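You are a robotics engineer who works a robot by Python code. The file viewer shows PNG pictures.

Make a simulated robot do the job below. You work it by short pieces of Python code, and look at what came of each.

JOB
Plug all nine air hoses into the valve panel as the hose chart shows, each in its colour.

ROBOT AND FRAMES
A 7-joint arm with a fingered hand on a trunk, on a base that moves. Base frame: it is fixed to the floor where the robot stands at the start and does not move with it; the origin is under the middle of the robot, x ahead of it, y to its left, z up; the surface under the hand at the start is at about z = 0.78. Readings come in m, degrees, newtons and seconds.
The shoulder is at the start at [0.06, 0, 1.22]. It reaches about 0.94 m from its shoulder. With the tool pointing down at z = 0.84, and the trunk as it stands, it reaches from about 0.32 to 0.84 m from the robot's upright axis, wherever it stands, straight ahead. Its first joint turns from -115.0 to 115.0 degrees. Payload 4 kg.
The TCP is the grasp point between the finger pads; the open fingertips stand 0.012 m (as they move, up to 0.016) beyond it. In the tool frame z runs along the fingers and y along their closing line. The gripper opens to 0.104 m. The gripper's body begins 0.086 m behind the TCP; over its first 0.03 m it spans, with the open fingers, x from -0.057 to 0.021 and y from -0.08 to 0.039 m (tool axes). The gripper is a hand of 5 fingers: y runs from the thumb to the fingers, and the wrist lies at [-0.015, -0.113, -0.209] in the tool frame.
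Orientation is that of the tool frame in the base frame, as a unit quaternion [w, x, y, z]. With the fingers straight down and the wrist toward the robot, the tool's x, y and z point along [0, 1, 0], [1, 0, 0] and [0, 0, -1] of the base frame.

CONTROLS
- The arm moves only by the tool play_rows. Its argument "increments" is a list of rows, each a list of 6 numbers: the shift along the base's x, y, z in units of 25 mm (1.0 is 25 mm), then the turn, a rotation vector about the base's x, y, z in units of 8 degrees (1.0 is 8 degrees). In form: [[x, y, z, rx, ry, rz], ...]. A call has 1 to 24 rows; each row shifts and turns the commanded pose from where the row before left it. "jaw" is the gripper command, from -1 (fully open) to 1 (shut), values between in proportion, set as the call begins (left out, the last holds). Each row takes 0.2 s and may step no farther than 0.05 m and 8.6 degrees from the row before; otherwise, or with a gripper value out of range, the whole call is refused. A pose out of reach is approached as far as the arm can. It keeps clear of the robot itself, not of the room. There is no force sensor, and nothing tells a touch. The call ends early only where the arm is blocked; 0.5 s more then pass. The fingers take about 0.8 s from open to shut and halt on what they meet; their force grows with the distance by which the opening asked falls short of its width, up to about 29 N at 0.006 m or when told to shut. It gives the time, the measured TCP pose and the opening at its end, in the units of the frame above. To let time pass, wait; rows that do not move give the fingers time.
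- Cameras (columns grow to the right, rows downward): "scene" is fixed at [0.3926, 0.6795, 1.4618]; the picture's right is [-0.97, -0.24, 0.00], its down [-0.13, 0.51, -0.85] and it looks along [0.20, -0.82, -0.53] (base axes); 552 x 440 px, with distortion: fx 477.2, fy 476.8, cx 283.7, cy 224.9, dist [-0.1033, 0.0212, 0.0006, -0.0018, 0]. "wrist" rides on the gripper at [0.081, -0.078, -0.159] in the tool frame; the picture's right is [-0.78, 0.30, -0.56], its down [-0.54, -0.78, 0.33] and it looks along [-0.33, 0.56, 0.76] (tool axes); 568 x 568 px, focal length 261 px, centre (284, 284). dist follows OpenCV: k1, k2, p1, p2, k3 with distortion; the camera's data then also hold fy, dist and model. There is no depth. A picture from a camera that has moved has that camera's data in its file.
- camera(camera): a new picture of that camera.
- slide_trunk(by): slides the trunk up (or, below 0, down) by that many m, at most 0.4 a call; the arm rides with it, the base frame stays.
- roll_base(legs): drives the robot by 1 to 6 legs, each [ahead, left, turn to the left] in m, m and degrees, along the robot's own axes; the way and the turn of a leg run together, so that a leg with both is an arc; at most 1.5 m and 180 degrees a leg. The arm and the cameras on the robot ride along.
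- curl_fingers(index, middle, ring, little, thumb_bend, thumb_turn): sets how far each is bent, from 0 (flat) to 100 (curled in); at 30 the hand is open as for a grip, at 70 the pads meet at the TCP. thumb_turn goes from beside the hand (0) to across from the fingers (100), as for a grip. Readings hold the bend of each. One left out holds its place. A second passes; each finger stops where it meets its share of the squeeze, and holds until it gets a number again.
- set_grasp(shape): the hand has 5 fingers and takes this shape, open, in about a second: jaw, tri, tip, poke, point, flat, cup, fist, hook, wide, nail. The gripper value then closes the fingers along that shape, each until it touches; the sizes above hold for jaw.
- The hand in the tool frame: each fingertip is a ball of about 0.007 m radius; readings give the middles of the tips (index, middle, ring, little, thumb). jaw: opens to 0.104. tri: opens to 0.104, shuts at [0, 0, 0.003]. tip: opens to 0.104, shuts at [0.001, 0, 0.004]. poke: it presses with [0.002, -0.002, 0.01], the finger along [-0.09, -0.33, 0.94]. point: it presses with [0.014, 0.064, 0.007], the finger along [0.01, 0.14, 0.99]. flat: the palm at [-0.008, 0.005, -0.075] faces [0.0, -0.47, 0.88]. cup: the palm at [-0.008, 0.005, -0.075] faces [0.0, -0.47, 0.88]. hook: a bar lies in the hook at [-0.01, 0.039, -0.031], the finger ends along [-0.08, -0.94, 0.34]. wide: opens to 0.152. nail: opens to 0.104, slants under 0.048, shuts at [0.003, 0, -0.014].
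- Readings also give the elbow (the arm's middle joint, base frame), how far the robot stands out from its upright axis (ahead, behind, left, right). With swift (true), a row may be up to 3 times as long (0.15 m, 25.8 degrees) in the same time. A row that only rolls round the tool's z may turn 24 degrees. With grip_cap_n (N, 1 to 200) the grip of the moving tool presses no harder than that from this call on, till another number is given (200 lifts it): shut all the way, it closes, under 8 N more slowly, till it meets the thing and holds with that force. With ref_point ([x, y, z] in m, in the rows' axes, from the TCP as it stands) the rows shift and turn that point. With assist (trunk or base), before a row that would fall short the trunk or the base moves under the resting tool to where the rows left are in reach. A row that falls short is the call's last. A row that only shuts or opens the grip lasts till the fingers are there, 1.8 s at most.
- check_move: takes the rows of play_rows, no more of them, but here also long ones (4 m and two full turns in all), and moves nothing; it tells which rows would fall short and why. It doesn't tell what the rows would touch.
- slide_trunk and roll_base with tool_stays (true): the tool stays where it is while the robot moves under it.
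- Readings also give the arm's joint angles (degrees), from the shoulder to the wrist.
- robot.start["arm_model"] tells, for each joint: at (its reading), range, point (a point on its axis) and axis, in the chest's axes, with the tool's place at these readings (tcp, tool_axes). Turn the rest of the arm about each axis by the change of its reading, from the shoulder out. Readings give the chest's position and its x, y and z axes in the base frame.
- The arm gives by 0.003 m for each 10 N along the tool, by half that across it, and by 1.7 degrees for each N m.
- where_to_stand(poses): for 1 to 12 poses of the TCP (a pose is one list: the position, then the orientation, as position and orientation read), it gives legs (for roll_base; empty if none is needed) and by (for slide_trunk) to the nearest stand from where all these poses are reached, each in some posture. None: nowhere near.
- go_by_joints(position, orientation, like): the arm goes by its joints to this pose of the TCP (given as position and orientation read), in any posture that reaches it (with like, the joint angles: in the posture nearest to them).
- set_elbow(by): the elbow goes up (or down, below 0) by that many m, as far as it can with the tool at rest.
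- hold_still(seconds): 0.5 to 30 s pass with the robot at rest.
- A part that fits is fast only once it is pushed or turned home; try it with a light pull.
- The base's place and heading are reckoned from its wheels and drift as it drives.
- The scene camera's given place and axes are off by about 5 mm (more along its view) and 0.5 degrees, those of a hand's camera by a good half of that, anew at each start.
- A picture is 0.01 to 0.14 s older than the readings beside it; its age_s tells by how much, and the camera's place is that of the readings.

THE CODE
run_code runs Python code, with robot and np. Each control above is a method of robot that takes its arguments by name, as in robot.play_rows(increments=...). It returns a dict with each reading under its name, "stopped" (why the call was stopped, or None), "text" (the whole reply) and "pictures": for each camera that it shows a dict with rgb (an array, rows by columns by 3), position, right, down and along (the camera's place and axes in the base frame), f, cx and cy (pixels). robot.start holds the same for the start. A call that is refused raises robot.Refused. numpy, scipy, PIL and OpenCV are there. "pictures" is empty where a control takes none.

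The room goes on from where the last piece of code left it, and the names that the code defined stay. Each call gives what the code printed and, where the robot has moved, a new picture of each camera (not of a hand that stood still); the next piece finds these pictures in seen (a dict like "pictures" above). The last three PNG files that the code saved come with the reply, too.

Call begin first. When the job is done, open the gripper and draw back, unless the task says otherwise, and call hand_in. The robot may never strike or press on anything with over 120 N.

Request:
begin()

```text
The code runs in /workdir/runs/start0.
t: 0.0
position: [0.4721, 0.0947, 1.2348]
orientation: [0.0, 0.707, 0.707, 0.0]
grip_width: 0.1039
shape: jaw
bend: [30.0, 30.0, 30.0, 30.0, 30.0, 97.0]
fingertips: [[0.0057, 0.0582, 0.0034], [-0.011, 0.059, 0.0041], [-0.0282, 0.0589, 0.0006], [-0.0431, 0.0564, -0.0187], [0.0006, -0.0588, 0.0019]]
joint angles: [-15.1, -3.2, -0.1, 114.2, -16.2, 34.0, 25.7]
elbow: [0.0414, -0.0036, 1.5693]
trunk travel left (down, up): [-0.8, 0.19]
robot x, y, heading: [-0.0007, -0.0005, 0.1]
stands out: [0.547, 0.276, 0.276, 0.276]
chest position: [0.0008, 0.0015, 1.2198]
chest axes: [[1.0, 0.0, -0.0007], [0.0, 1.0, -0.0008], [0.0007, 0.0008, 1.0]]
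at 0 s; pictures: scene, wrist
```

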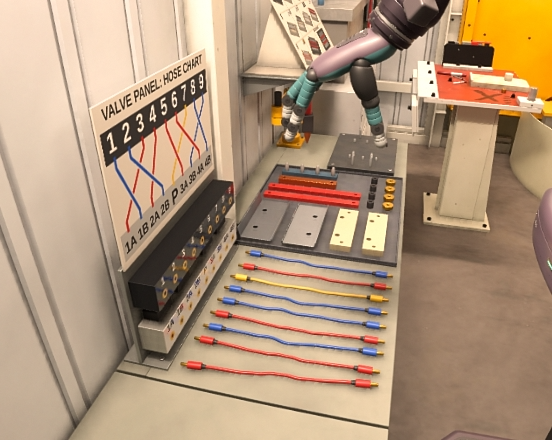

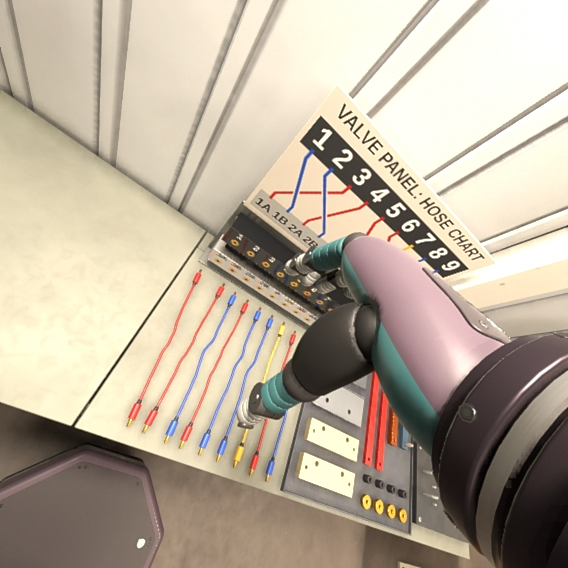

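```python
import numpy as np, cv2, json, os
from PIL import Image
S=robot.start
print(S.keys())
for k,v in S.items():
    if k not in('pictures','text'): print(k,v)
for c,p in S['pictures'].items():
    print(c,{k:v for k,v in p.items() if k!='rgb'})
def up(img,box,s,name):
    x0,y0,x1,y1=box
    im=Image.fromarray(img[y0:y1,x0:x1]).resize((int((x1-x0)*s),int((y1-y0)*s)),Image.BICUBIC); im.save(name)
up(S['pictures']['scene']['rgb'],(80,40,260,380),4,'a.png')
up(S['pictures']['wrist']['rgb'],(190,80,500,340),4,'b.png')
up(S['pictures']['scene']['rgb'],(120,220,420,420),4,'c.png')
print(os.getcwd(), os.listdir('.'))
```

```text
dict_keys(['stopped', 'text', 't', 'position', 'orientation', 'grip_width', 'shape', 'bend', 'fingertips', 'joint angles', 'elbow', 'trunk travel left (down, up)', 'robot x, y, heading', 'stands out', 'chest position', 'chest axes', 'pictures', 'arm_model'])
stopped None
t 0.0
position [0.4721, 0.0947, 1.2348]
orientation [0.0, 0.707, 0.707, 0.0]
grip_width 0.1039
shape jaw
bend [30.0, 30.0, 30.0, 30.0, 30.0, 97.0]
fingertips [[0.0057, 0.0582, 0.0034], [-0.011, 0.059, 0.0041], [-0.0282, 0.0589, 0.0006], [-0.0431, 0.0564, -0.0187], [0.0006, -0.0588, 0.0019]]
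joint angles [-15.1, -3.2, -0.1, 114.2, -16.2, 34.0, 25.7]
elbow [0.0414, -0.0036, 1.5693]
trunk travel left (down, up) [-0.8, 0.19]
robot x, y, heading [-0.0007, -0.0005, 0.1]
stands out [0.547, 0.276, 0.276, 0.276]
chest position [0.0008, 0.0015, 1.2198]
chest axes [[1.0, 0.0, -0.0007], [0.0, 1.0, -0.0008], [0.0007, 0.0008, 1.0]]
arm_model {'at': [-15.13, -3.23, -0.09, 114.22, -16.21, 34.04, 25.66], 'range': [[-112.0, 112.0], [-18.0, 155.0], [-147.0, 147.0], [2.0, 152.0], [-164.0, 164.0], [-115.0, 115.0], [-172.0, 172.0]], 'point': [[0.0592, -0.0009, -0.0998], [0.0592, -0.001, 0.0002], [0.0534, -0.0026, 0.105], [0.0399, -0.0064, 0.3496], [0.1409, 0.0208, 0.3096], [0.3556, 0.0785, 0.2245], [0.3977, 0.0786, 0.1686]], 'axis': [[0.0007, 0.0008, -1.0], [-0.2611, 0.9653, 0.0006], [-0.0551, -0.0155, 0.9984], [-0.2596, 0.9657, 0.0007], [0.9019, 0.2427, -0.3573], [-0.3457, 0.9016, -0.2601], [0.6024, 0.0007, -0.7982]], 'slides': [False, False, False, False, False, False, False], 'tcp': [0.4692, 0.0937, 0.0154], 'tool_axes': [[-0.0001, 1.0, 0.0008], [1.0, 0.0001, 0.0007], [0.0007, 0.0008, -1.0]]}
scene {'position': array([0.3926, 0.6795, 1.4618]), 'right': array([-0.9705, -0.2412,  0.    ]), 'down': array([-0.1276,  0.5135, -0.8486]), 'along': array([ 0.2047, -0.8235, -0.5291]), 'f': 477.2, 'cx': 283.7, 'cy': 224.9, 'fy': 476.8, 'dist': array([-0.1033,  0.0212,  0.0006, -0.0018,  0.    ]), 'model': 'radial', 'age_s': 0.038}
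wrist {'position': array([0.3934, 0.1773, 1.3954]), 'right': array([ 0.2962, -0.775 ,  0.5582]), 'down': array([-0.7769, -0.5354, -0.3312]), 'along': array([ 0.5556, -0.3357, -0.7607]), 'f': 261.0, 'cx': 284.0, 'cy': 284.0, 'age_s': 0.027}
/workdir/runs/start0 ['now.json', '.link', '.new', 'a.png', '.mark', 'c.png', '.shown', 'printed.txt', 'pics', 'b.png']
at 0 s; pictures: a.png, b.png, c.png
```

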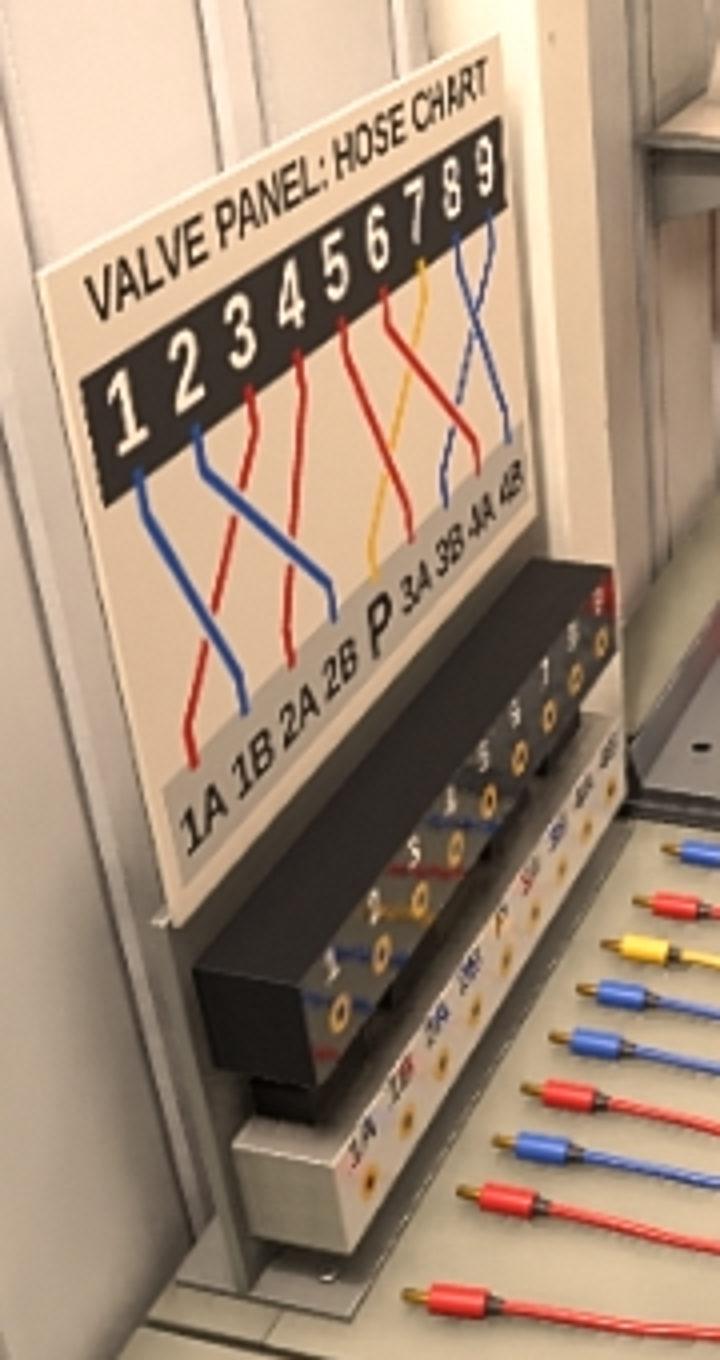

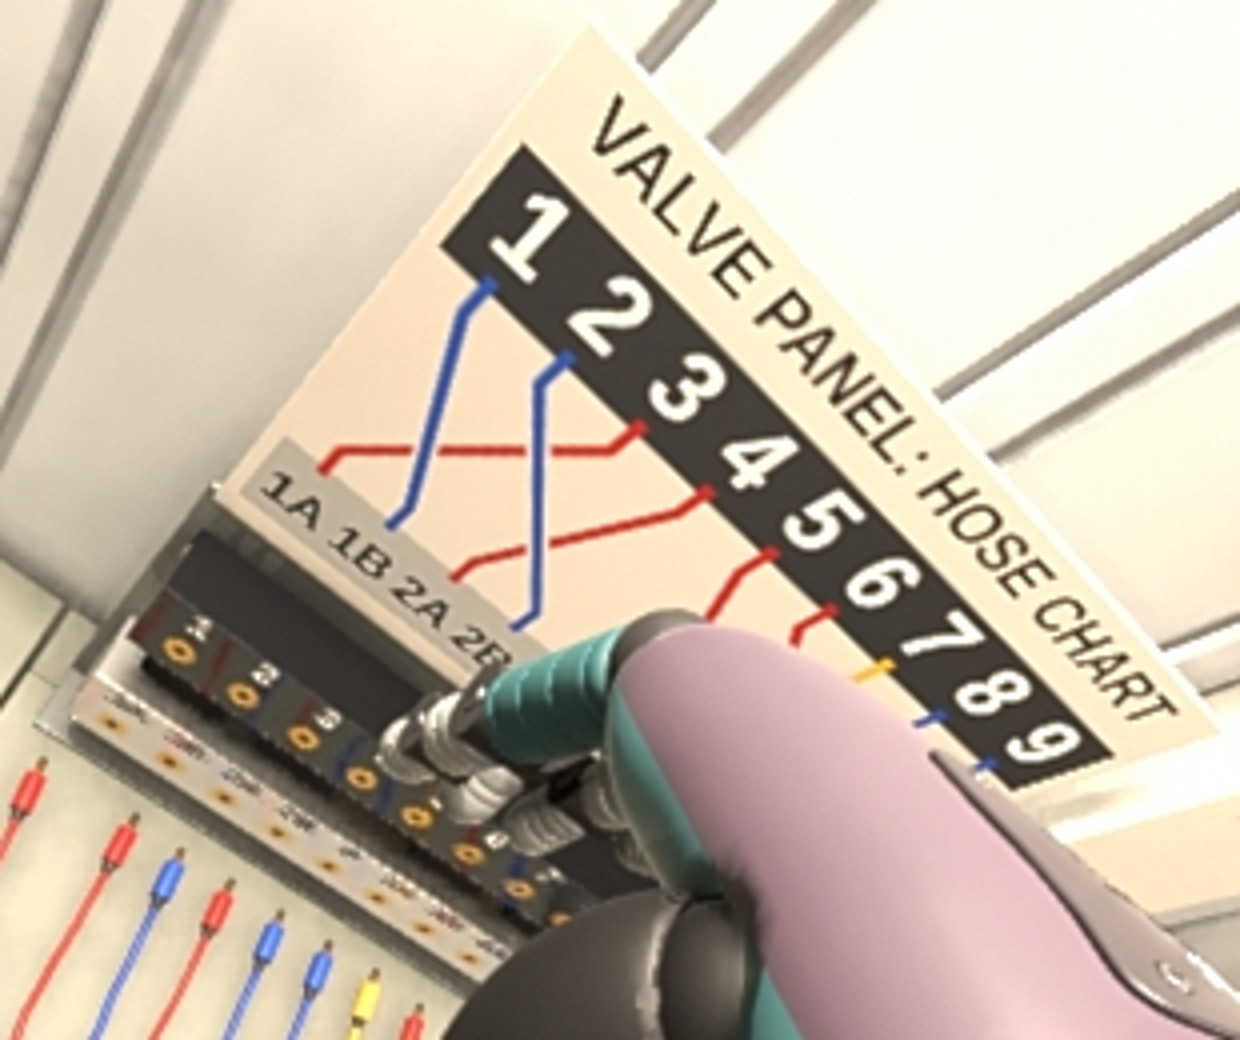

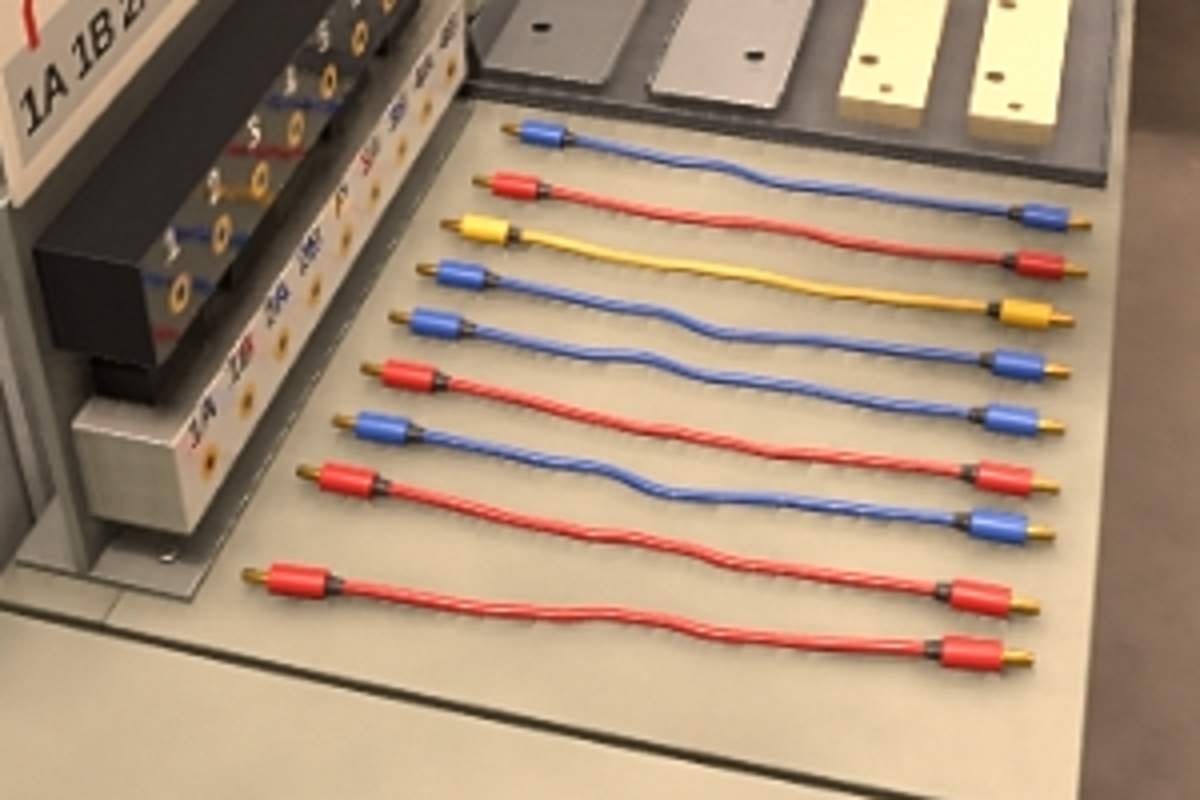

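```python
lib = r'''
import numpy as np, cv2, json, os, pickle
from PIL import Image, ImageDraw
from scipy.spatial.transform import Rotation as Rot
np.set_printoptions(precision=4,suppress=True,linewidth=160)
def KD(p):
    K=np.array([[p['f'],0,p['cx']],[0,p.get('fy',p['f']),p['cy']],[0,0,1.]])
    D=np.array(p.get('dist',np.zeros(5)),float)
    return K,D
def CR(p):
    M=np.array([p['right'],p['down'],p['along']],float).T
    u,s,vt=np.linalg.svd(M); return u@vt
def ray(p,uv):
    K,D=KD(p)
    n=cv2.undistortPoints(np.array([[uv]],float),K,D)[0,0]
    d=CR(p)@np.array([n[0],n[1],1.]); return np.array(p['position'],float),d/np.linalg.norm(d)
def proj(p,X):
    K,D=KD(p); X=np.atleast_2d(np.array(X,float))
    Xc=(X-p['position'])@CR(p)
    uv=cv2.projectPoints(Xc,np.zeros(3),np.zeros(3),K,D)[0][:,0]
    return uv if len(uv)>1 else uv[0]
def onplane(p,uv,ax,val):
    o,d=ray(p,uv); return o+d*(val-o[ax])/d[ax]
def tri(obs):
    A=np.zeros((3,3));b=np.zeros(3)
    for p,uv in obs:
        o,d=ray(p,uv);M=np.eye(3)-np.outer(d,d);A+=M;b+=M@o
    X=np.linalg.solve(A,b)
    return X,[np.round(proj(p,X)-uv,1) for p,uv in obs]
def up(img,box,s,name=None,grid=0):
    if isinstance(img,dict): img=img['rgb']
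    x0,y0,x1,y1=[int(v) for v in box]
    im=Image.fromarray(img).crop((x0,y0,x1,y1)).resize((int((x1-x0)*s),int((y1-y0)*s)),Image.BICUBIC)
    if grid:
        d=ImageDraw.Draw(im)
        for x in range(-(-x0//grid)*grid,x1,grid):
            X=(x-x0+.5)*s; d.line([X,0,X,8],fill=(0,255,0)); d.text((X+2,8),str(x),fill=(0,255,0))
            for y in range(-(-y0//grid)*grid,y1,grid):
                Y=(y-y0+.5)*s; d.ellipse([X-1,Y-1,X+1,Y+1],fill=(0,255,0))
        for y in range(-(-y0//grid)*grid,y1,grid):
            Y=(y-y0+.5)*s; d.line([0,Y,8,Y],fill=(0,255,0)); d.text((10,Y-5),str(y),fill=(0,255,0))
    if name: im.save(name)
    return im
def q2R(q): return Rot.from_quat([q[1],q[2],q[3],q[0]]).as_matrix()
def R2q(R):
    q=Rot.from_matrix(R).as_quat(); return [float(q[3]),float(q[0]),float(q[1]),float(q[2])]
def rv(ax,deg):
    ax=np.array(ax,float); return Rot.from_rotvec(ax/np.linalg.norm(ax)*np.radians(deg)).as_matrix()
'''
open('lib.py','w').write(lib); exec(lib)
sc=S['pictures']['scene']; wr=S['pictures']['wrist']
def a(x,y): return (80+x/4-.5,40+y/4-.5)
def b(x,y): return (190+x/4-.5,80+y/4-.5)
def c(x,y): return (120+x/4-.5,220+y/4-.5)
top=[((340,1013),(179,650)),((381,955),(241,694)),((420,900),(303,736)),((456,850),(361,777)),((489,802),(417,816)),((520,759),(469,852)),((549,717),(518,887))]
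for s_,w_ in top: print('top',tri([(sc,a(*s_)),(wr,b(*w_))]))
bot=[((370,1183),(112,722)),((407,1121),(170,760)),((442,1066),(225,796)),((475,1012),(278,831)),((506,961),(329,865)),((535,914),(378,897)),((561,870),(424,927)),((587,830),(468,957))]
for s_,w_ in bot: print('bot',tri([(sc,a(*s_)),(wr,b(*w_))]))
pl=[((297,580),(30,793)),((347,480),(121,848)),((381,427),(167,882)),((408,376),(218,911)),((437,323),(269,942)),((463,274),(319,972)),((484,229),(367,998))]
for s_,w_ in pl: print('plug',tri([(sc,c(*s_)),(wr,b(*w_))]))
for s_ in [(243,575),(270,578),(325,583),(343,586),(925,649),(943,651),(1002,657),(1034,659),(972,654),(1045,218),(1085,700),(1125,100)]: print(s_,onplane(sc,c(*s_),2,0.787))
```

```text
top (array([0.7436, 0.1201, 0.9352]), [array([-1. , -0.8]), array([-0.7,  0.8])])
top (array([0.7432, 0.0792, 0.9355]), [array([-0.9, -0.8]), array([-0.6,  0.7])])
top (array([0.7434, 0.0369, 0.9358]), [array([-1. , -0.9]), array([-0.7,  0.9])])
top (array([ 0.7435, -0.0054,  0.9353]), [array([-1. , -0.9]), array([-0.7,  0.9])])
top (array([ 0.7437, -0.0479,  0.9354]), [array([-0.9, -0.9]), array([-0.7,  0.8])])
top (array([ 0.7434, -0.0888,  0.9358]), [array([-1. , -0.9]), array([-0.8,  0.9])])
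top (array([ 0.7421, -0.1286,  0.9377]), [array([-0.8, -0.8]), array([-0.7,  0.7])])
bot (array([0.7443, 0.1206, 0.8348]), [array([-1.3, -1. ]), array([-0.8,  0.9])])
bot (array([0.7446, 0.0783, 0.8347]), [array([-1.2, -0.9]), array([-0.7,  0.9])])
bot (array([0.7452, 0.0362, 0.8334]), [array([-1.3, -1. ]), array([-0.8,  1. ])])
bot (array([ 0.745 , -0.0059,  0.8337]), [array([-1.2, -0.9]), array([-0.7,  0.9])])
bot (array([ 0.7447, -0.0481,  0.8342]), [array([-1.1, -0.8]), array([-0.7,  0.8])])
bot (array([ 0.7445, -0.0901,  0.8345]), [array([-1.1, -0.8]), array([-0.7,  0.9])])
bot (array([ 0.7443, -0.1309,  0.8355]), [array([-1. , -0.8]), array([-0.6,  0.8])])
bot (array([ 0.7437, -0.1721,  0.8353]), [array([-0.9, -0.8]), array([-0.6,  0.8])])
plug (array([0.7003, 0.1356, 0.7844]), [array([-1. , -0.6]), array([-0.6,  0.7])])
plug (array([0.7015, 0.0696, 0.7837]), [array([-0.8, -0.5]), array([-0.5,  0.6])])
plug (array([0.6971, 0.0332, 0.786 ]), [array([-0.7, -0.4]), array([-0.4,  0.5])])
plug (array([ 0.6979, -0.0064,  0.7856]), [array([-0.9, -0.6]), array([-0.5,  0.7])])
plug (array([ 0.6966, -0.0474,  0.7878]), [array([-1. , -0.7]), array([-0.6,  0.8])])
plug (array([ 0.6965, -0.0896,  0.7881]), [array([-1.1, -0.7]), array([-0.6,  0.9])])
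plug (array([ 0.6984, -0.1313,  0.7878]), [array([-1.2, -0.8]), array([-0.7,  1. ])])
(243, 575) [0.722  0.1421 0.787 ]
(270, 578) [0.7093 0.1406 0.787 ]
(325, 583) [0.6836 0.137  0.787 ]
(343, 586) [0.675  0.1366 0.787 ]
(925, 649) [0.4123 0.1087 0.787 ]
(943, 651) [0.4044 0.108  0.787 ]
(1002, 657) [0.3786 0.1055 0.787 ]
(1034, 659) [0.3647 0.1034 0.787 ]
(972, 654) [0.3917 0.1068 0.787 ]
(1045, 218) [ 0.3847 -0.217   0.787 ]
(1085, 700) [0.3412 0.1208 0.787 ]
(1125, 100) [ 0.3442 -0.3513  0.787 ]
at 0 s; pictures: none, as the robot has not moved
```

```python
import time
lib2 = r'''
class St: pass
def upd(r):
    st.r=r; st.p=np.array(r['position']); st.R=q2R(r['orientation']); return r
def rows_to(p0,R0,p1,R1,step=0.03,astep=7.0):
    dp=np.array(p1)-p0; w=Rot.from_matrix(R1@R0.T).as_rotvec()*180/np.pi
    n=max(1,int(np.ceil(max(np.linalg.norm(dp)/step,np.linalg.norm(w)/astep)-1e-9)))
    return [[float(v) for v in np.r_[dp/n/0.025,w/n/8]]]*n
def play(rows,**kw):
    r=None
    for i in range(0,len(rows),24):
        r=upd(robot.play_rows(increments=rows[i:i+24],**kw))
        if r['stopped']: print('STOPPED',r['stopped']); break
    return r
def show(r=None):
    r=r or st.r
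    print({k:r[k] for k in ('t','position','orientation','grip_width','bend','joint angles','elbow')})
def cam(name):
    r=robot.camera(camera=name); return r['pictures'][name]
'''
open('lib2.py','w').write(lib2); exec(lib2)
st=St(); upd(S)
R0=st.R.copy()
r=play(rows_to(st.p,st.R,[0.47,0.33,1.25],R0)); print(r['text']); print(r['pictures'].keys())
ims=[];ims2=[]
for sh in ['tip','tri','nail']:
    r=upd(robot.set_grasp(shape=sh)); print(sh,r['bend'],r['fingertips'],r['grip_width'])
    for j in (0.5,0.75):
        r=play([[0]*6]*3,jaw=j); print(j,r['bend'],r['fingertips'],r['grip_width'])
    ims.append(cam('scene')['rgb']); ims2.append(cam('wrist')['rgb'])
Image.fromarray(np.hstack(ims)).save('a.png');Image.fromarray(np.hstack(ims2)).save('b.png')
```

```text
t: 3.0
position: [0.4677, 0.3307, 1.2502]
orientation: [0.0, 0.707, 0.707, -0.002]
grip_width: 0.1039
shape: jaw
bend: [30.0, 30.0, 30.0, 30.0, 30.0, 97.0]
fingertips: [[0.0057, 0.0582, 0.0034], [-0.011, 0.059, 0.0041], [-0.0282, 0.0589, 0.0006], [-0.0431, 0.0564, -0.0187], [0.0006, -0.0588, 0.0019]]
joint angles: [-35.0, 15.9, 14.6, 90.5, -39.0, 53.9, 66.2]
elbow: [0.1416, 0.0542, 1.5568]
joints allow a turn about the tool's z of: [90.0, -170.0]
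trunk travel left (down, up): [-0.8, 0.19]
robot x, y, heading: [-0.0007, -0.0005, 0.1]
stands out: [0.545, 0.276, 0.372, 0.276]
chest position: [0.0002, 0.0021, 1.2199]
chest axes: [[1.0, 0.0, -0.0009], [0.0, 1.0, -0.0015], [0.0009, 0.0015, 1.0]]
dict_keys([])
tip [31.0, 92.0, 93.0, 92.0, 30.0, 97.0] [[0.0, 0.0571, 0.0023], [-0.009, -0.0039, -0.0461], [-0.0247, -0.0062, -0.0534], [-0.0372, -0.0093, -0.055], [0.0006, -0.0588, 0.0019]] 0.0977
0.5 [60.0, 93.0, 95.0, 96.0, 61.0, 100.0] [[0.0005, 0.0198, 0.0038], [-0.0092, -0.0038, -0.047], [-0.0249, -0.0068, -0.0549], [-0.0373, -0.0084, -0.0625], [-0.0002, -0.0208, 0.0034]] 0.0265
0.75 [65.0, 93.0, 95.0, 96.0, 65.0, 100.0] [[0.0014, 0.0133, 0.0042], [-0.0084, -0.0027, -0.0472], [-0.0249, -0.0068, -0.0549], [-0.0373, -0.0084, -0.0625], [0.0002, -0.0138, 0.0032]] 0.0123
tri [31.0, 33.0, 95.0, 96.0, 32.0, 98.0] [[0.0068, 0.0556, 0.004], [-0.0088, 0.0551, 0.0035], [-0.0249, -0.0068, -0.0549], [-0.0373, -0.0084, -0.0625], [-0.0001, -0.0583, 0.0019]] 0.0991
0.5 [60.0, 60.0, 95.0, 96.0, 60.0, 100.0] [[0.0096, 0.0199, 0.0041], [-0.0087, 0.0198, 0.004], [-0.0249, -0.0068, -0.0549], [-0.0354, -0.0081, -0.062], [-0.0008, -0.0203, 0.0023]] 0.0253
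0.75 [67.0, 66.0, 95.0, 97.0, 66.0, 100.0] [[0.0094, 0.012, 0.0027], [-0.0088, 0.0127, 0.0037], [-0.0249, -0.0068, -0.0549], [-0.0362, -0.008, -0.0621], [-0.0006, -0.0114, 0.002]] 0.0117
nail [30.0, 91.0, 95.0, 96.0, 30.0, 98.0] [[0.0009, 0.0578, 0.002], [-0.0098, -0.0048, -0.0439], [-0.0249, -0.0068, -0.0549], [-0.0362, -0.008, -0.0621], [0.0, -0.0586, 0.0022]] 0.1037
0.5 [71.0, 93.0, 95.0, 96.0, 50.0, 100.0] [[0.0014, 0.0201, -0.0147], [-0.0093, -0.004, -0.0476], [-0.0249, -0.0068, -0.0549], [-0.036, -0.0079, -0.0621], [0.0021, -0.0215, -0.0144]] 0.0254
0.75 [73.0, 93.0, 95.0, 96.0, 50.0, 100.0] [[0.0025, 0.0122, -0.0124], [-0.0093, -0.004, -0.0476], [-0.0249, -0.0068, -0.0549], [-0.0363, -0.0082, -0.0613], [0.0031, -0.0141, -0.0145]] 0.0123
at 17 s; pictures: scene, wrist, a.png, b.png
```

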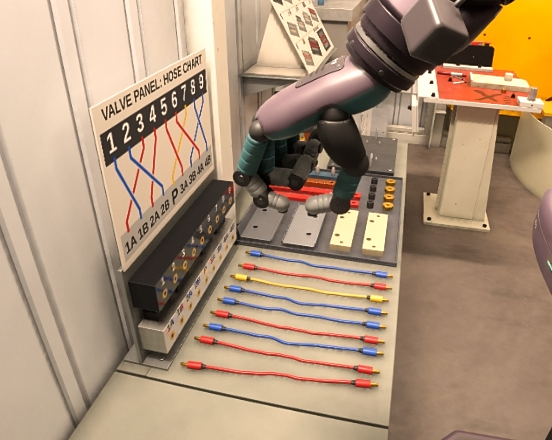

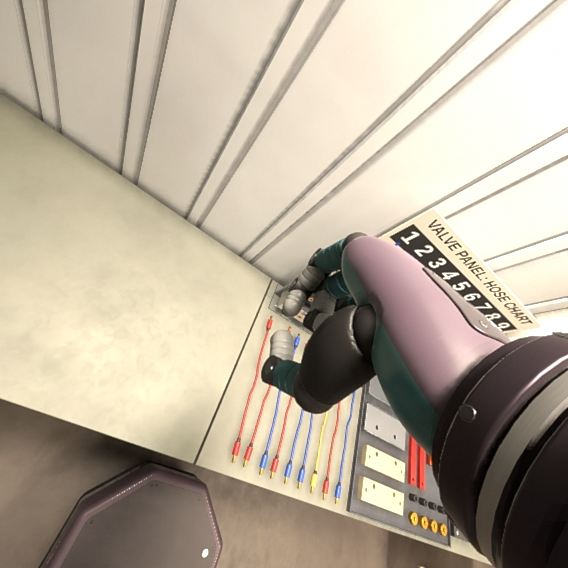

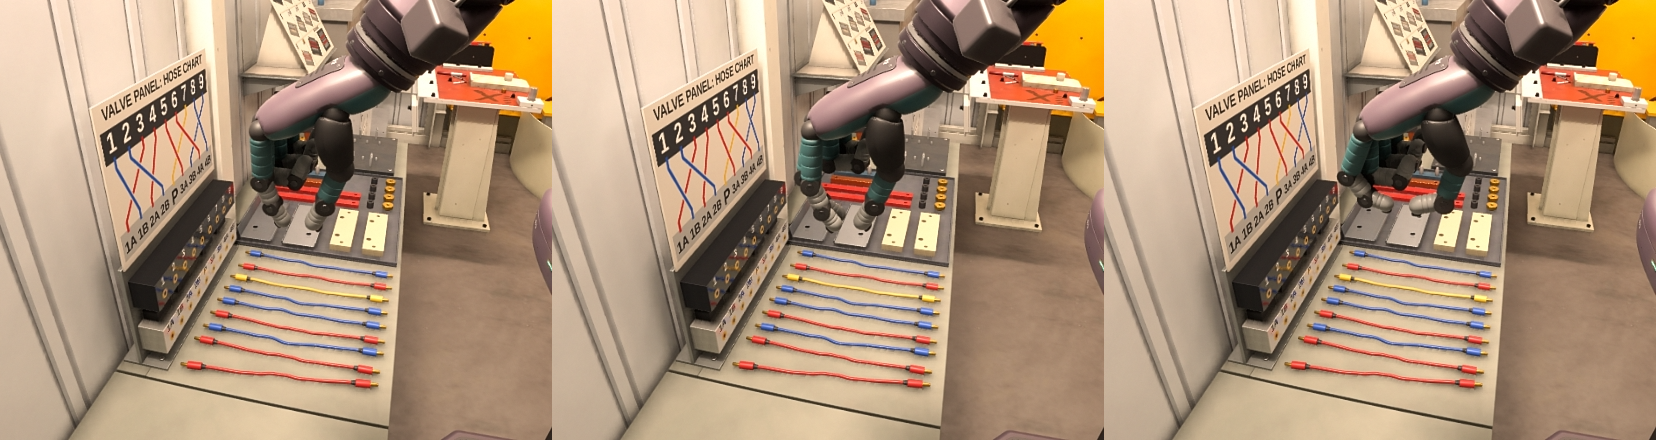

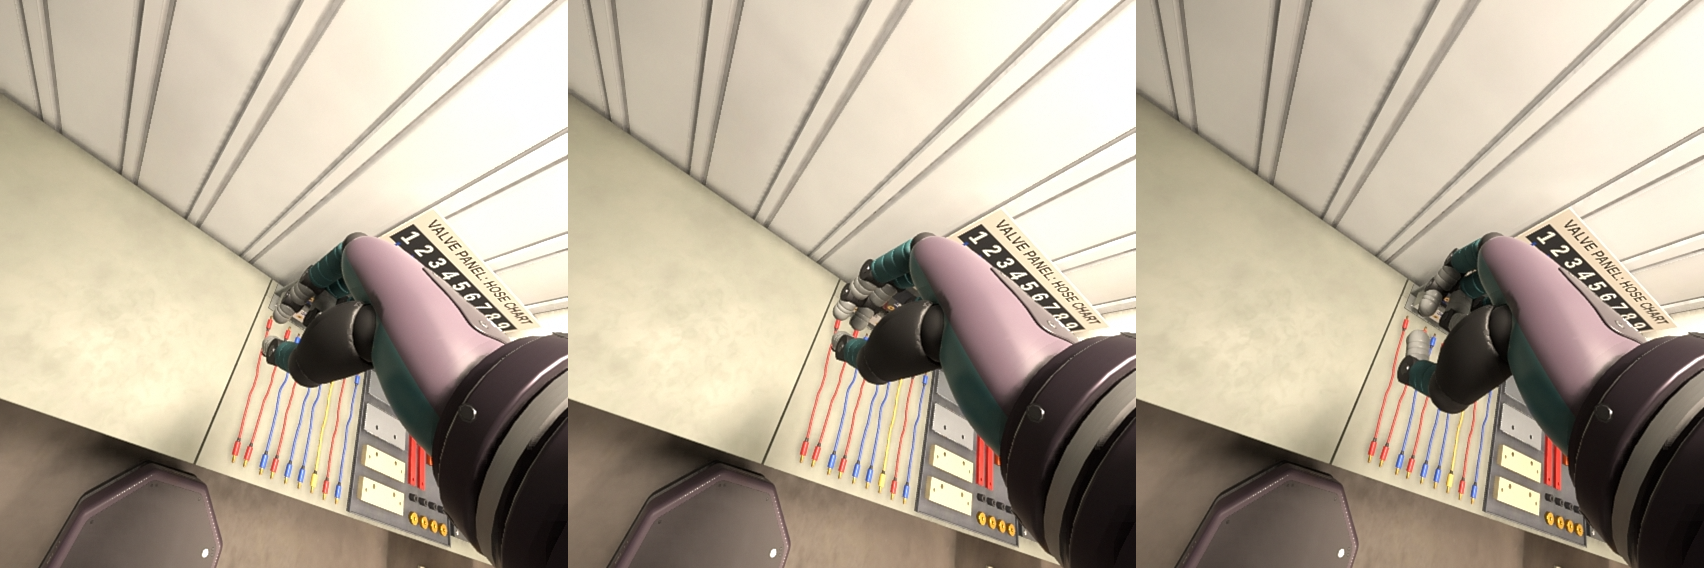

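```python
Image.fromarray(np.hstack([np.array(up(i,(220,80,400,250),3.3)) for i in ims])).save('a.png')
Image.fromarray(np.hstack([np.array(up(i,(240,230,400,420),3.5)) for i in ims2])).save('b.png')
r=upd(robot.set_grasp(shape='tri'))
for k in range(8):
    r=play([[0,0,0.2*(-1)**k,0,0,0],[0]*6,[0]*6]); w=cam('wrist')
    R=q2R(r['orientation'])
    print(r['t'],r['position'],r['orientation'],w['position'],R.T@(w['position']-np.array(r['position'])),R.T@w['along'],r['joint angles'],r['chest position'],r['robot x, y, heading'])
```

```text
18.3 [0.4681, 0.3302, 1.2551] [0.0, 0.707, 0.707, -0.002] [0.3897 0.4109 1.4166] [ 0.0802 -0.0789 -0.1615] [-0.3342  0.5576  0.7599] [-34.9, 15.6, 14.7, 90.1, -38.6, 54.5, 65.6] [0.0002, 0.0021, 1.2199] [-0.0007, -0.0005, 0.1]
19.0 [0.4676, 0.331, 1.2495] [0.0, 0.707, 0.707, -0.002] [0.3897 0.4104 1.4119] [ 0.0789 -0.0784 -0.1624] [-0.3347  0.5568  0.7604] [-35.0, 15.8, 14.6, 90.8, -39.0, 53.8, 66.2] [0.0003, 0.0021, 1.2199] [-0.0007, -0.0005, 0.1]
19.7 [0.4677, 0.3307, 1.2562] [0.0, 0.707, 0.707, -0.002] [0.39   0.4106 1.4165] [ 0.0794 -0.0782 -0.1603] [-0.3325  0.5575  0.7608] [-34.9, 15.6, 14.7, 90.1, -38.6, 54.5, 65.5] [0.0002, 0.0021, 1.2199] [-0.0007, -0.0005, 0.1]
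20.5 [0.4678, 0.3308, 1.2508] [0.0, 0.707, 0.707, -0.002] [0.3895 0.4122 1.4106] [ 0.0809 -0.0788 -0.1598] [-0.3333  0.557   0.7607] [-35.0, 15.8, 14.6, 90.7, -39.0, 53.8, 66.1] [0.0003, 0.0021, 1.2199] [-0.0007, -0.0005, 0.1]
21.1 [0.4691, 0.3312, 1.2553] [0.0, 0.707, 0.707, -0.002] [0.389  0.4101 1.4161] [ 0.0784 -0.0806 -0.1608] [-0.3347  0.556   0.7609] [-34.9, 15.5, 14.7, 90.2, -38.6, 54.5, 65.6] [0.0002, 0.0021, 1.2199] [-0.0007, -0.0005, 0.1]
21.8 [0.4685, 0.3304, 1.2493] [0.0, 0.707, 0.707, -0.002] [0.3911 0.4104 1.4113] [ 0.0795 -0.0779 -0.162 ] [-0.3319  0.5579  0.7607] [-35.0, 15.8, 14.5, 90.6, -39.0, 53.8, 66.1] [0.0003, 0.0022, 1.2199] [-0.0007, -0.0005, 0.1]
22.5 [0.4677, 0.3294, 1.2557] [0.0, 0.707, 0.707, -0.002] [0.3903 0.4112 1.4169] [ 0.0813 -0.0779 -0.1612] [-0.3331  0.5572  0.7606] [-35.0, 15.5, 14.6, 90.2, -38.6, 54.5, 65.6] [0.0002, 0.0021, 1.2199] [-0.0007, -0.0005, 0.1]
23.2 [0.4687, 0.3305, 1.2507] [0.0, 0.707, 0.707, -0.002] [0.3894 0.4106 1.4117] [ 0.0796 -0.0798 -0.161 ] [-0.333   0.5569  0.7609] [-35.1, 15.8, 14.5, 90.6, -38.9, 53.9, 66.0] [0.0003, 0.0021, 1.2199] [-0.0007, -0.0005, 0.1]
at 23 s; pictures: scene, wrist, a.png, b.png
```

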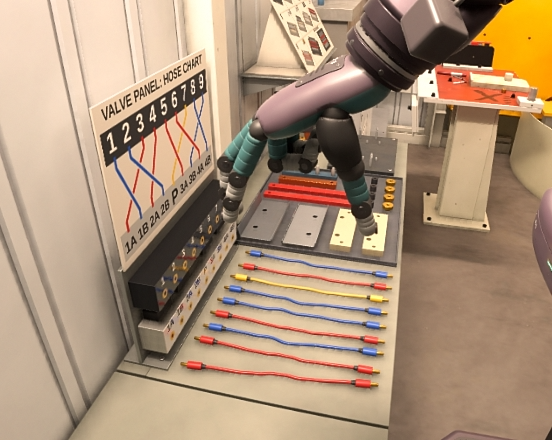

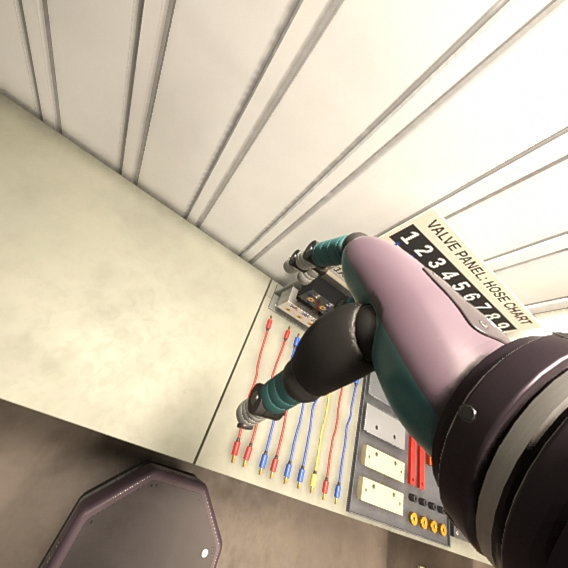

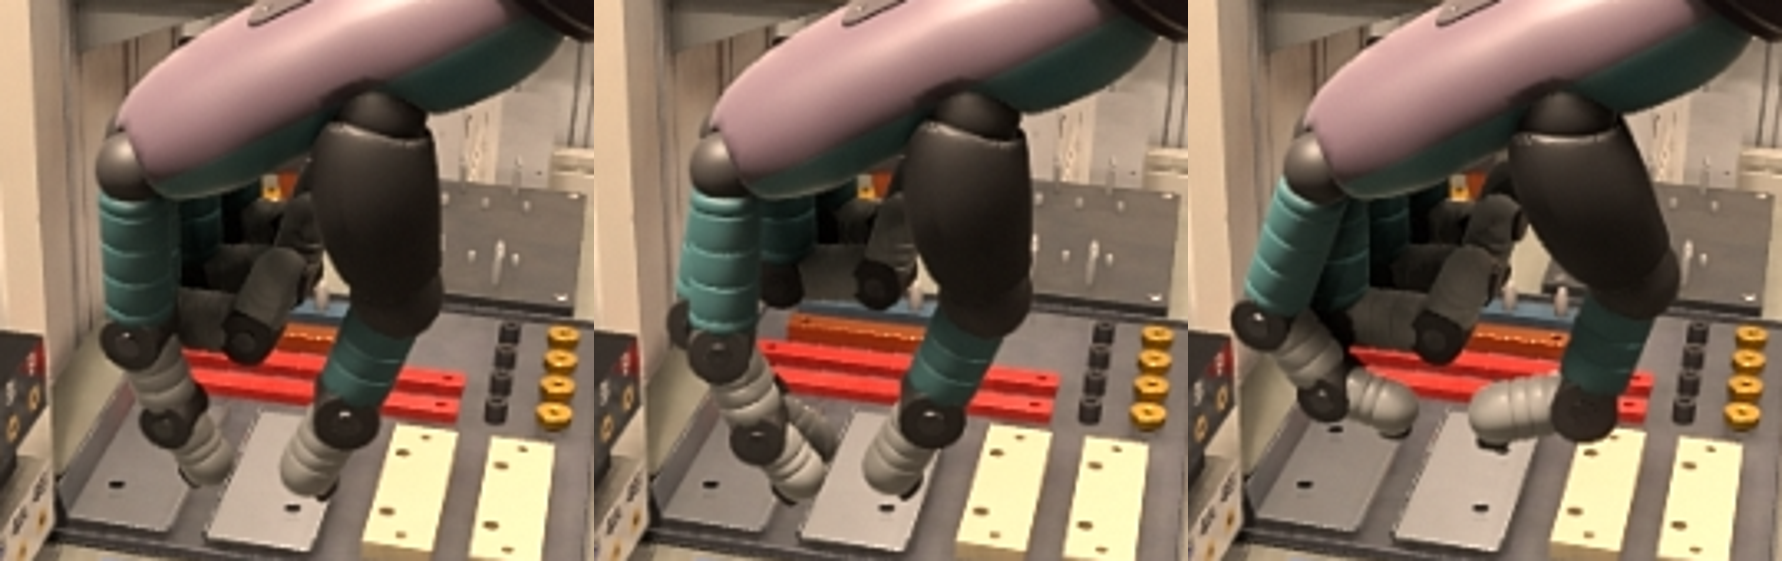

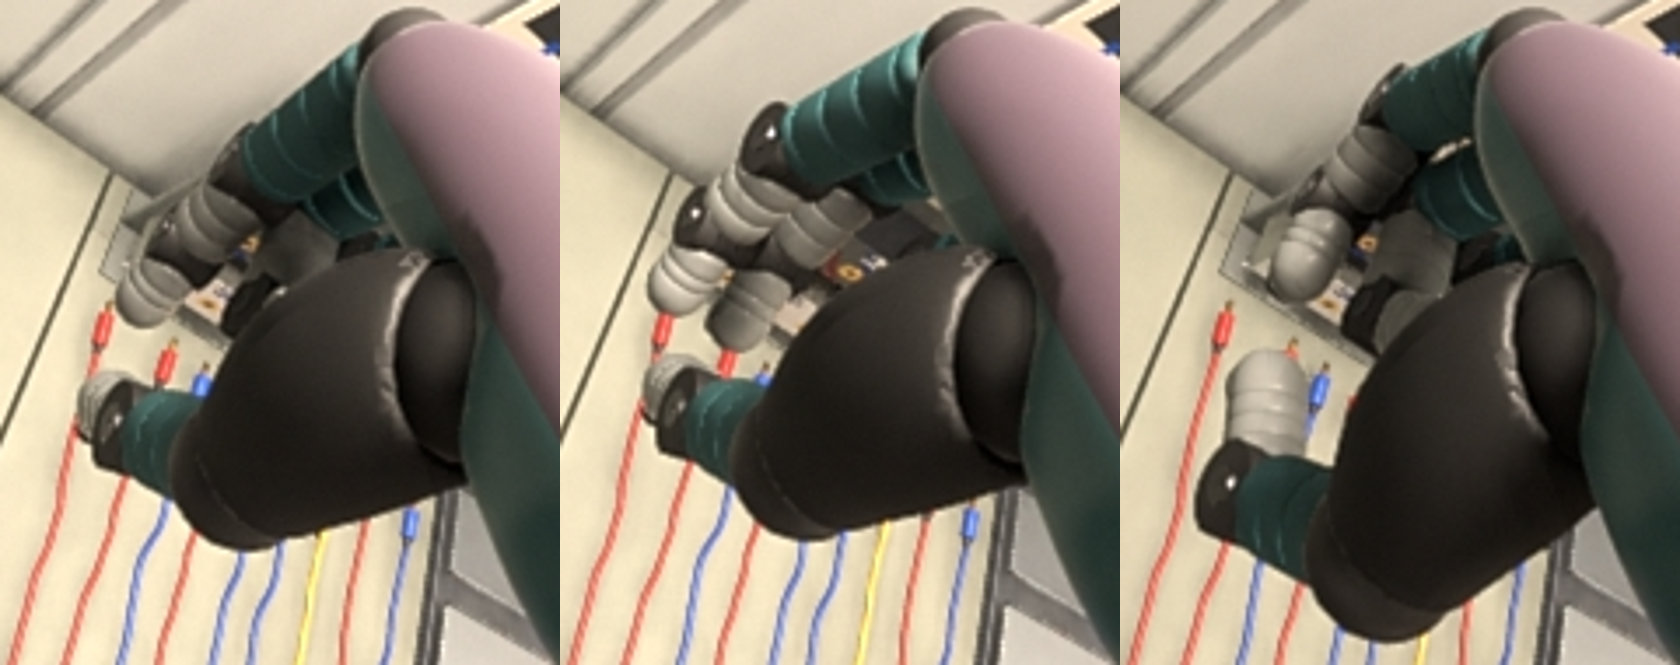

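```python
lib3 = r'''
from scipy.optimize import least_squares
AM=robot.start['arm_model']
_at=np.array(AM['at']);_pt=np.array(AM['point']);_ax=np.array(AM['axis']);_ax/=np.linalg.norm(_ax,axis=1)[:,None]
_rg=np.array(AM['range']);_tcp=np.array(AM['tcp']);_TR=np.array(AM['tool_axes']).T
def fk(q,chest=(0,0,1.22),allp=False):
    R=np.eye(3);t=np.zeros(3);P=[]
    for i in range(7):
        P.append(R@_pt[i]+t+chest)
        Ri=Rot.from_rotvec(_ax[i]*np.radians(q[i]-_at[i])).as_matrix()
        t=t+R@(_pt[i]-Ri@_pt[i]);R=R@Ri
    if allp: return R@_tcp+t+chest,R@_TR,np.array(P)
    return R@_tcp+t+chest,R@_TR
def ik(p,R,q0,chest=(0,0,1.22),w=0.002):
    mid=_rg.mean(1);half=(_rg[:,1]-_rg[:,0])/2
    def f(q):
        pp,RR=fk(q,chest); return np.r_[(pp-p)*10,Rot.from_matrix(RR@R.T).as_rotvec()*2,w*((q-mid)/half)**3*5]
    s=least_squares(f,np.clip(q0,_rg[:,0]+1,_rg[:,1]-1),bounds=(_rg[:,0],_rg[:,1]),max_nfev=60)
    return s.x,np.linalg.norm(s.fun[:6])
RA=np.array([[1,0,0],[0,-1,0],[0,0,-1.]])
def RG(yaw=0,tilt=0,roll=0):
    # plug axis along yaw; hand leans back by tilt; roll about plug axis
    return rv([0,0,1],yaw)@rv([1,0,0],roll)@rv([0,1,0],-tilt)@RA
def goto(p=None,R=None,step=0.03,astep=7.0,settle=1,**kw):
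    p=st.pc if p is None else np.array(p,float); R=st.Rc if R is None else R
    rows=rows_to(st.pc,st.Rc,p,R,step,astep)+[[0]*6]*settle
    r=play(rows,**kw)
    if r['stopped']:
        st.pc=st.p.copy(); st.Rc=st.R.copy()
    else:
        st.pc=p.copy(); st.Rc=R.copy()
    return r
def err():
    return np.round((st.p-st.pc)*1000,1),np.round(Rot.from_matrix(st.R@st.Rc.T).as_rotvec()*180/np.pi,2)
'''
open('lib3.py','w').write(lib3); exec(lib3)
st.pc=np.array([0.4679,0.3303,1.2502]); st.Rc=RG(90,0)
print(err(), fk(st.r['joint angles'])[0])
q0=np.array(S['joint angles'])
for cz in (1.22,1.10,1.35):
  print('chest',cz)
  for name,p,yaw in [('farL',[0.70,0.136,0.79],0),('farR',[0.70,-0.21,0.79],0),('topL',[0.73,0.12,0.935],0),('topR',[0.73,-0.216,0.935],0),('nearL',[0.42,0.11,0.79],180),('nearR',[0.42,-0.216,0.79],180)]:
    for tilt in (20,35):
        q=q0.copy()
        for s in (0.33,0.66,1): q,e=ik(np.array(p),RG(90+(yaw-90)*s,tilt*s),q,(0,0,cz))
        print(name,tilt,np.round(q),round(e,3),fk(q,(0,0,cz),True)[2][3])
```

```text
(array([0.8, 0.2, 0.5]), array([-0.16,  0.16,  0.  ])) [0.466  0.3275 1.2524]
chest 1.22
farL 20 [-46. 106. -72.  42.  42.  58. 121.] 0.0 [0.2944 0.2392 1.1227]
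farL 35 [-55. 114. -80.  53.  51.  47. 130.] 0.0 [0.2419 0.2625 1.0798]
farR 20 [-18. 101. -61.  58.  46.  26.  84.] 0.0 [0.3867 0.1043 1.1556]
farR 35 [  9.  84.  -2.  67.  72. -31.  13.] 0.0 [ 0.4025 -0.0568  1.2588]
topL 20 [-45.  90. -70.  49.  34.  61. 111.] 0.0 [0.3069 0.2462 1.2183]
topL 35 [-55.  98. -80.  62.  47.  48. 116.] 0.0 [0.2593 0.2822 1.1724]
topR 20 [-16.  82. -56.  62.  30.  33.  83.] 0.0 [0.3925 0.0929 1.2709]
topR 35 [-19.  82. -55.  73.  44.  12.  79.] 0.0 [0.3855 0.1144 1.2721]
nearL 20 [ -20.   79.  -26.   87. -103.  -69.   42.] 0.0 [0.3824 0.1157 1.2867]
nearL 35 [ 28.  93.  42.  73. -15.  60. -77.] 0.0 [ 0.3692 -0.1627  1.205 ]
nearR 20 [  56.   89.   37.   61.  -21.   75. -110.] 0.0 [ 0.2567 -0.2899  1.2243]
nearR 35 [  43.   95.   24.   44.  -10.   91. -108.] 0.0 [ 0.3135 -0.2398  1.1925]
chest 1.1
farL 20 [-51.  93. -71.  55.  38.  59. 112.] 0.0 [0.2804 0.2698 1.084 ]
farL 35 [-60. 101. -80.  66.  50.  48. 117.] 0.0 [0.2307 0.2969 1.0344]
farR 20 [-19.  82. -56.  69.  34.  27.  80.] 0.0 [0.3871 0.1123 1.1465]
farR 35 [  5.  66.  -8.  80.  84. -26.   4.] 0.0 [ 0.3786 -0.0315  1.24  ]
topL 20 [-45.  77. -67.  51.  24.  66. 107.] 0.0 [0.2988 0.2409 1.1813]
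topL 35 [-56.  84. -79.  66.  38.  52. 111.] 0.0 [0.2544 0.2867 1.1401]
topR 20 [-14.  66. -51.  64.  15.  39.  84.] 0.0 [0.3686 0.0786 1.2431]
topR 35 [-20.  65. -54.  77.  26.  19.  84.] 0.0 [0.3589 0.1061 1.2459]
nearL 20 [ -22.   61.  -30.   97. -111.  -73.   48.] 0.0 [0.3435 0.1152 1.2681]
nearL 35 [ -17.   68.  -25.   85. -120.  -83.   64.] 0.0 [0.3682 0.0941 1.2341]
nearR 20 [  57.   73.   36.   72.  -13.   79. -109.] 0.0 [ 0.2406 -0.2814  1.2049]
nearR 35 [  46.   77.   25.   59.   -7.   93. -105.] 0.0 [ 0.296  -0.2471  1.1765]
chest 1.35
farL 20 [-23. 121.  57.   2.  75. -65. -36.] 0.085 [0.3355 0.1166 1.1705]
farL 35 [-36. 124. -82.  17.  32.  53. 157.] 0.0 [0.2916 0.171  1.153 ]
farR 20 [ 21. 111.  35.  32.  72. -47. -36.] 0.0 [ 0.3656 -0.1166  1.2269]
farR 35 [ 17. 107.  13.  42.  63. -37.   4.] 0.0 [ 0.3798 -0.0971  1.2481]
topL 20 [-39. 105. -71.  34.  37.  60. 122.] 0.0 [0.322  0.2122 1.261 ]
topL 35 [-49. 112. -81.  48.  49.  47. 130.] 0.0 [0.2703 0.2463 1.2206]
topR 20 [-13. 100. -61.  50.  38.  31.  90.] 0.0 [0.3948 0.079  1.2916]
topR 35 [ 13.  84.   3.  61.  77. -33.   1.] 0.0 [ 0.399  -0.0771  1.3848]
nearL 20 [-18. 100. -26.  68. -96. -67.  42.] 0.0 [0.3871 0.1065 1.2919]
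nearL 35 [ -15.  107.  -28.   50. -105.  -80.   63.] 0.0 [0.3828 0.0828 1.2467]
nearR 20 [  49.  110.   37.   36.  -24.   77. -117.] 0.0 [ 0.2744 -0.2504  1.232 ]
nearR 35 [  34.  123.   13.    2.    1.  100. -115.] 0.088 [ 0.3033 -0.1655  1.1609]
at 23 s; pictures: none, as the robot has not moved
```

```python
r=upd(robot.set_grasp(shape='tip'))
rows=rows_to(st.pc,st.Rc,[0.56,0.0,1.05],RG(0,40))
print(robot.check_move(increments=rows)['text'])
r=goto([0.56,0.0,1.05],RG(0,40),jaw=0.5); show(); print(err())
views=[]
def snap(tag=''):
    w=cam('wrist'); w=dict(w); w['pc']=st.pc.copy(); w['Rc']=st.Rc.copy(); w['pm']=st.p.copy(); w['Rm']=st.R.copy(); w['tag']=tag; w['tips']=np.array(st.r['fingertips']); w['q']=st.r['joint angles']
    return w
views.append(snap())
up(views[-1],(0,0,568,568),2,'a.png')
```

```text
every row is in reach
fingertips at the last pose, as now bent (base frame): [[0.562, -0.057, 1.048], [0.526, 0.004, 1.076], [0.505, 0.006, 1.076], [0.492, 0.007, 1.073], [0.561, 0.06, 1.048]]
{'t': 28.2, 'position': [0.56, -0.0021, 1.0509], 'orientation': [0.0, 0.939, 0.001, 0.344], 'grip_width': 0.0235, 'bend': [59.0, 93.0, 95.0, 96.0, 61.0, 100.0], 'joint angles': [-60.7, 50.5, -53.6, 116.4, -46.5, 16.1, 173.5], 'elbow': [0.1919, 0.2336, 1.4444]}
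(array([ 0. , -2.1,  0.9]), array([-0.04, -0.24,  0.11]))
at 28 s; pictures: scene, wrist, a.png
```

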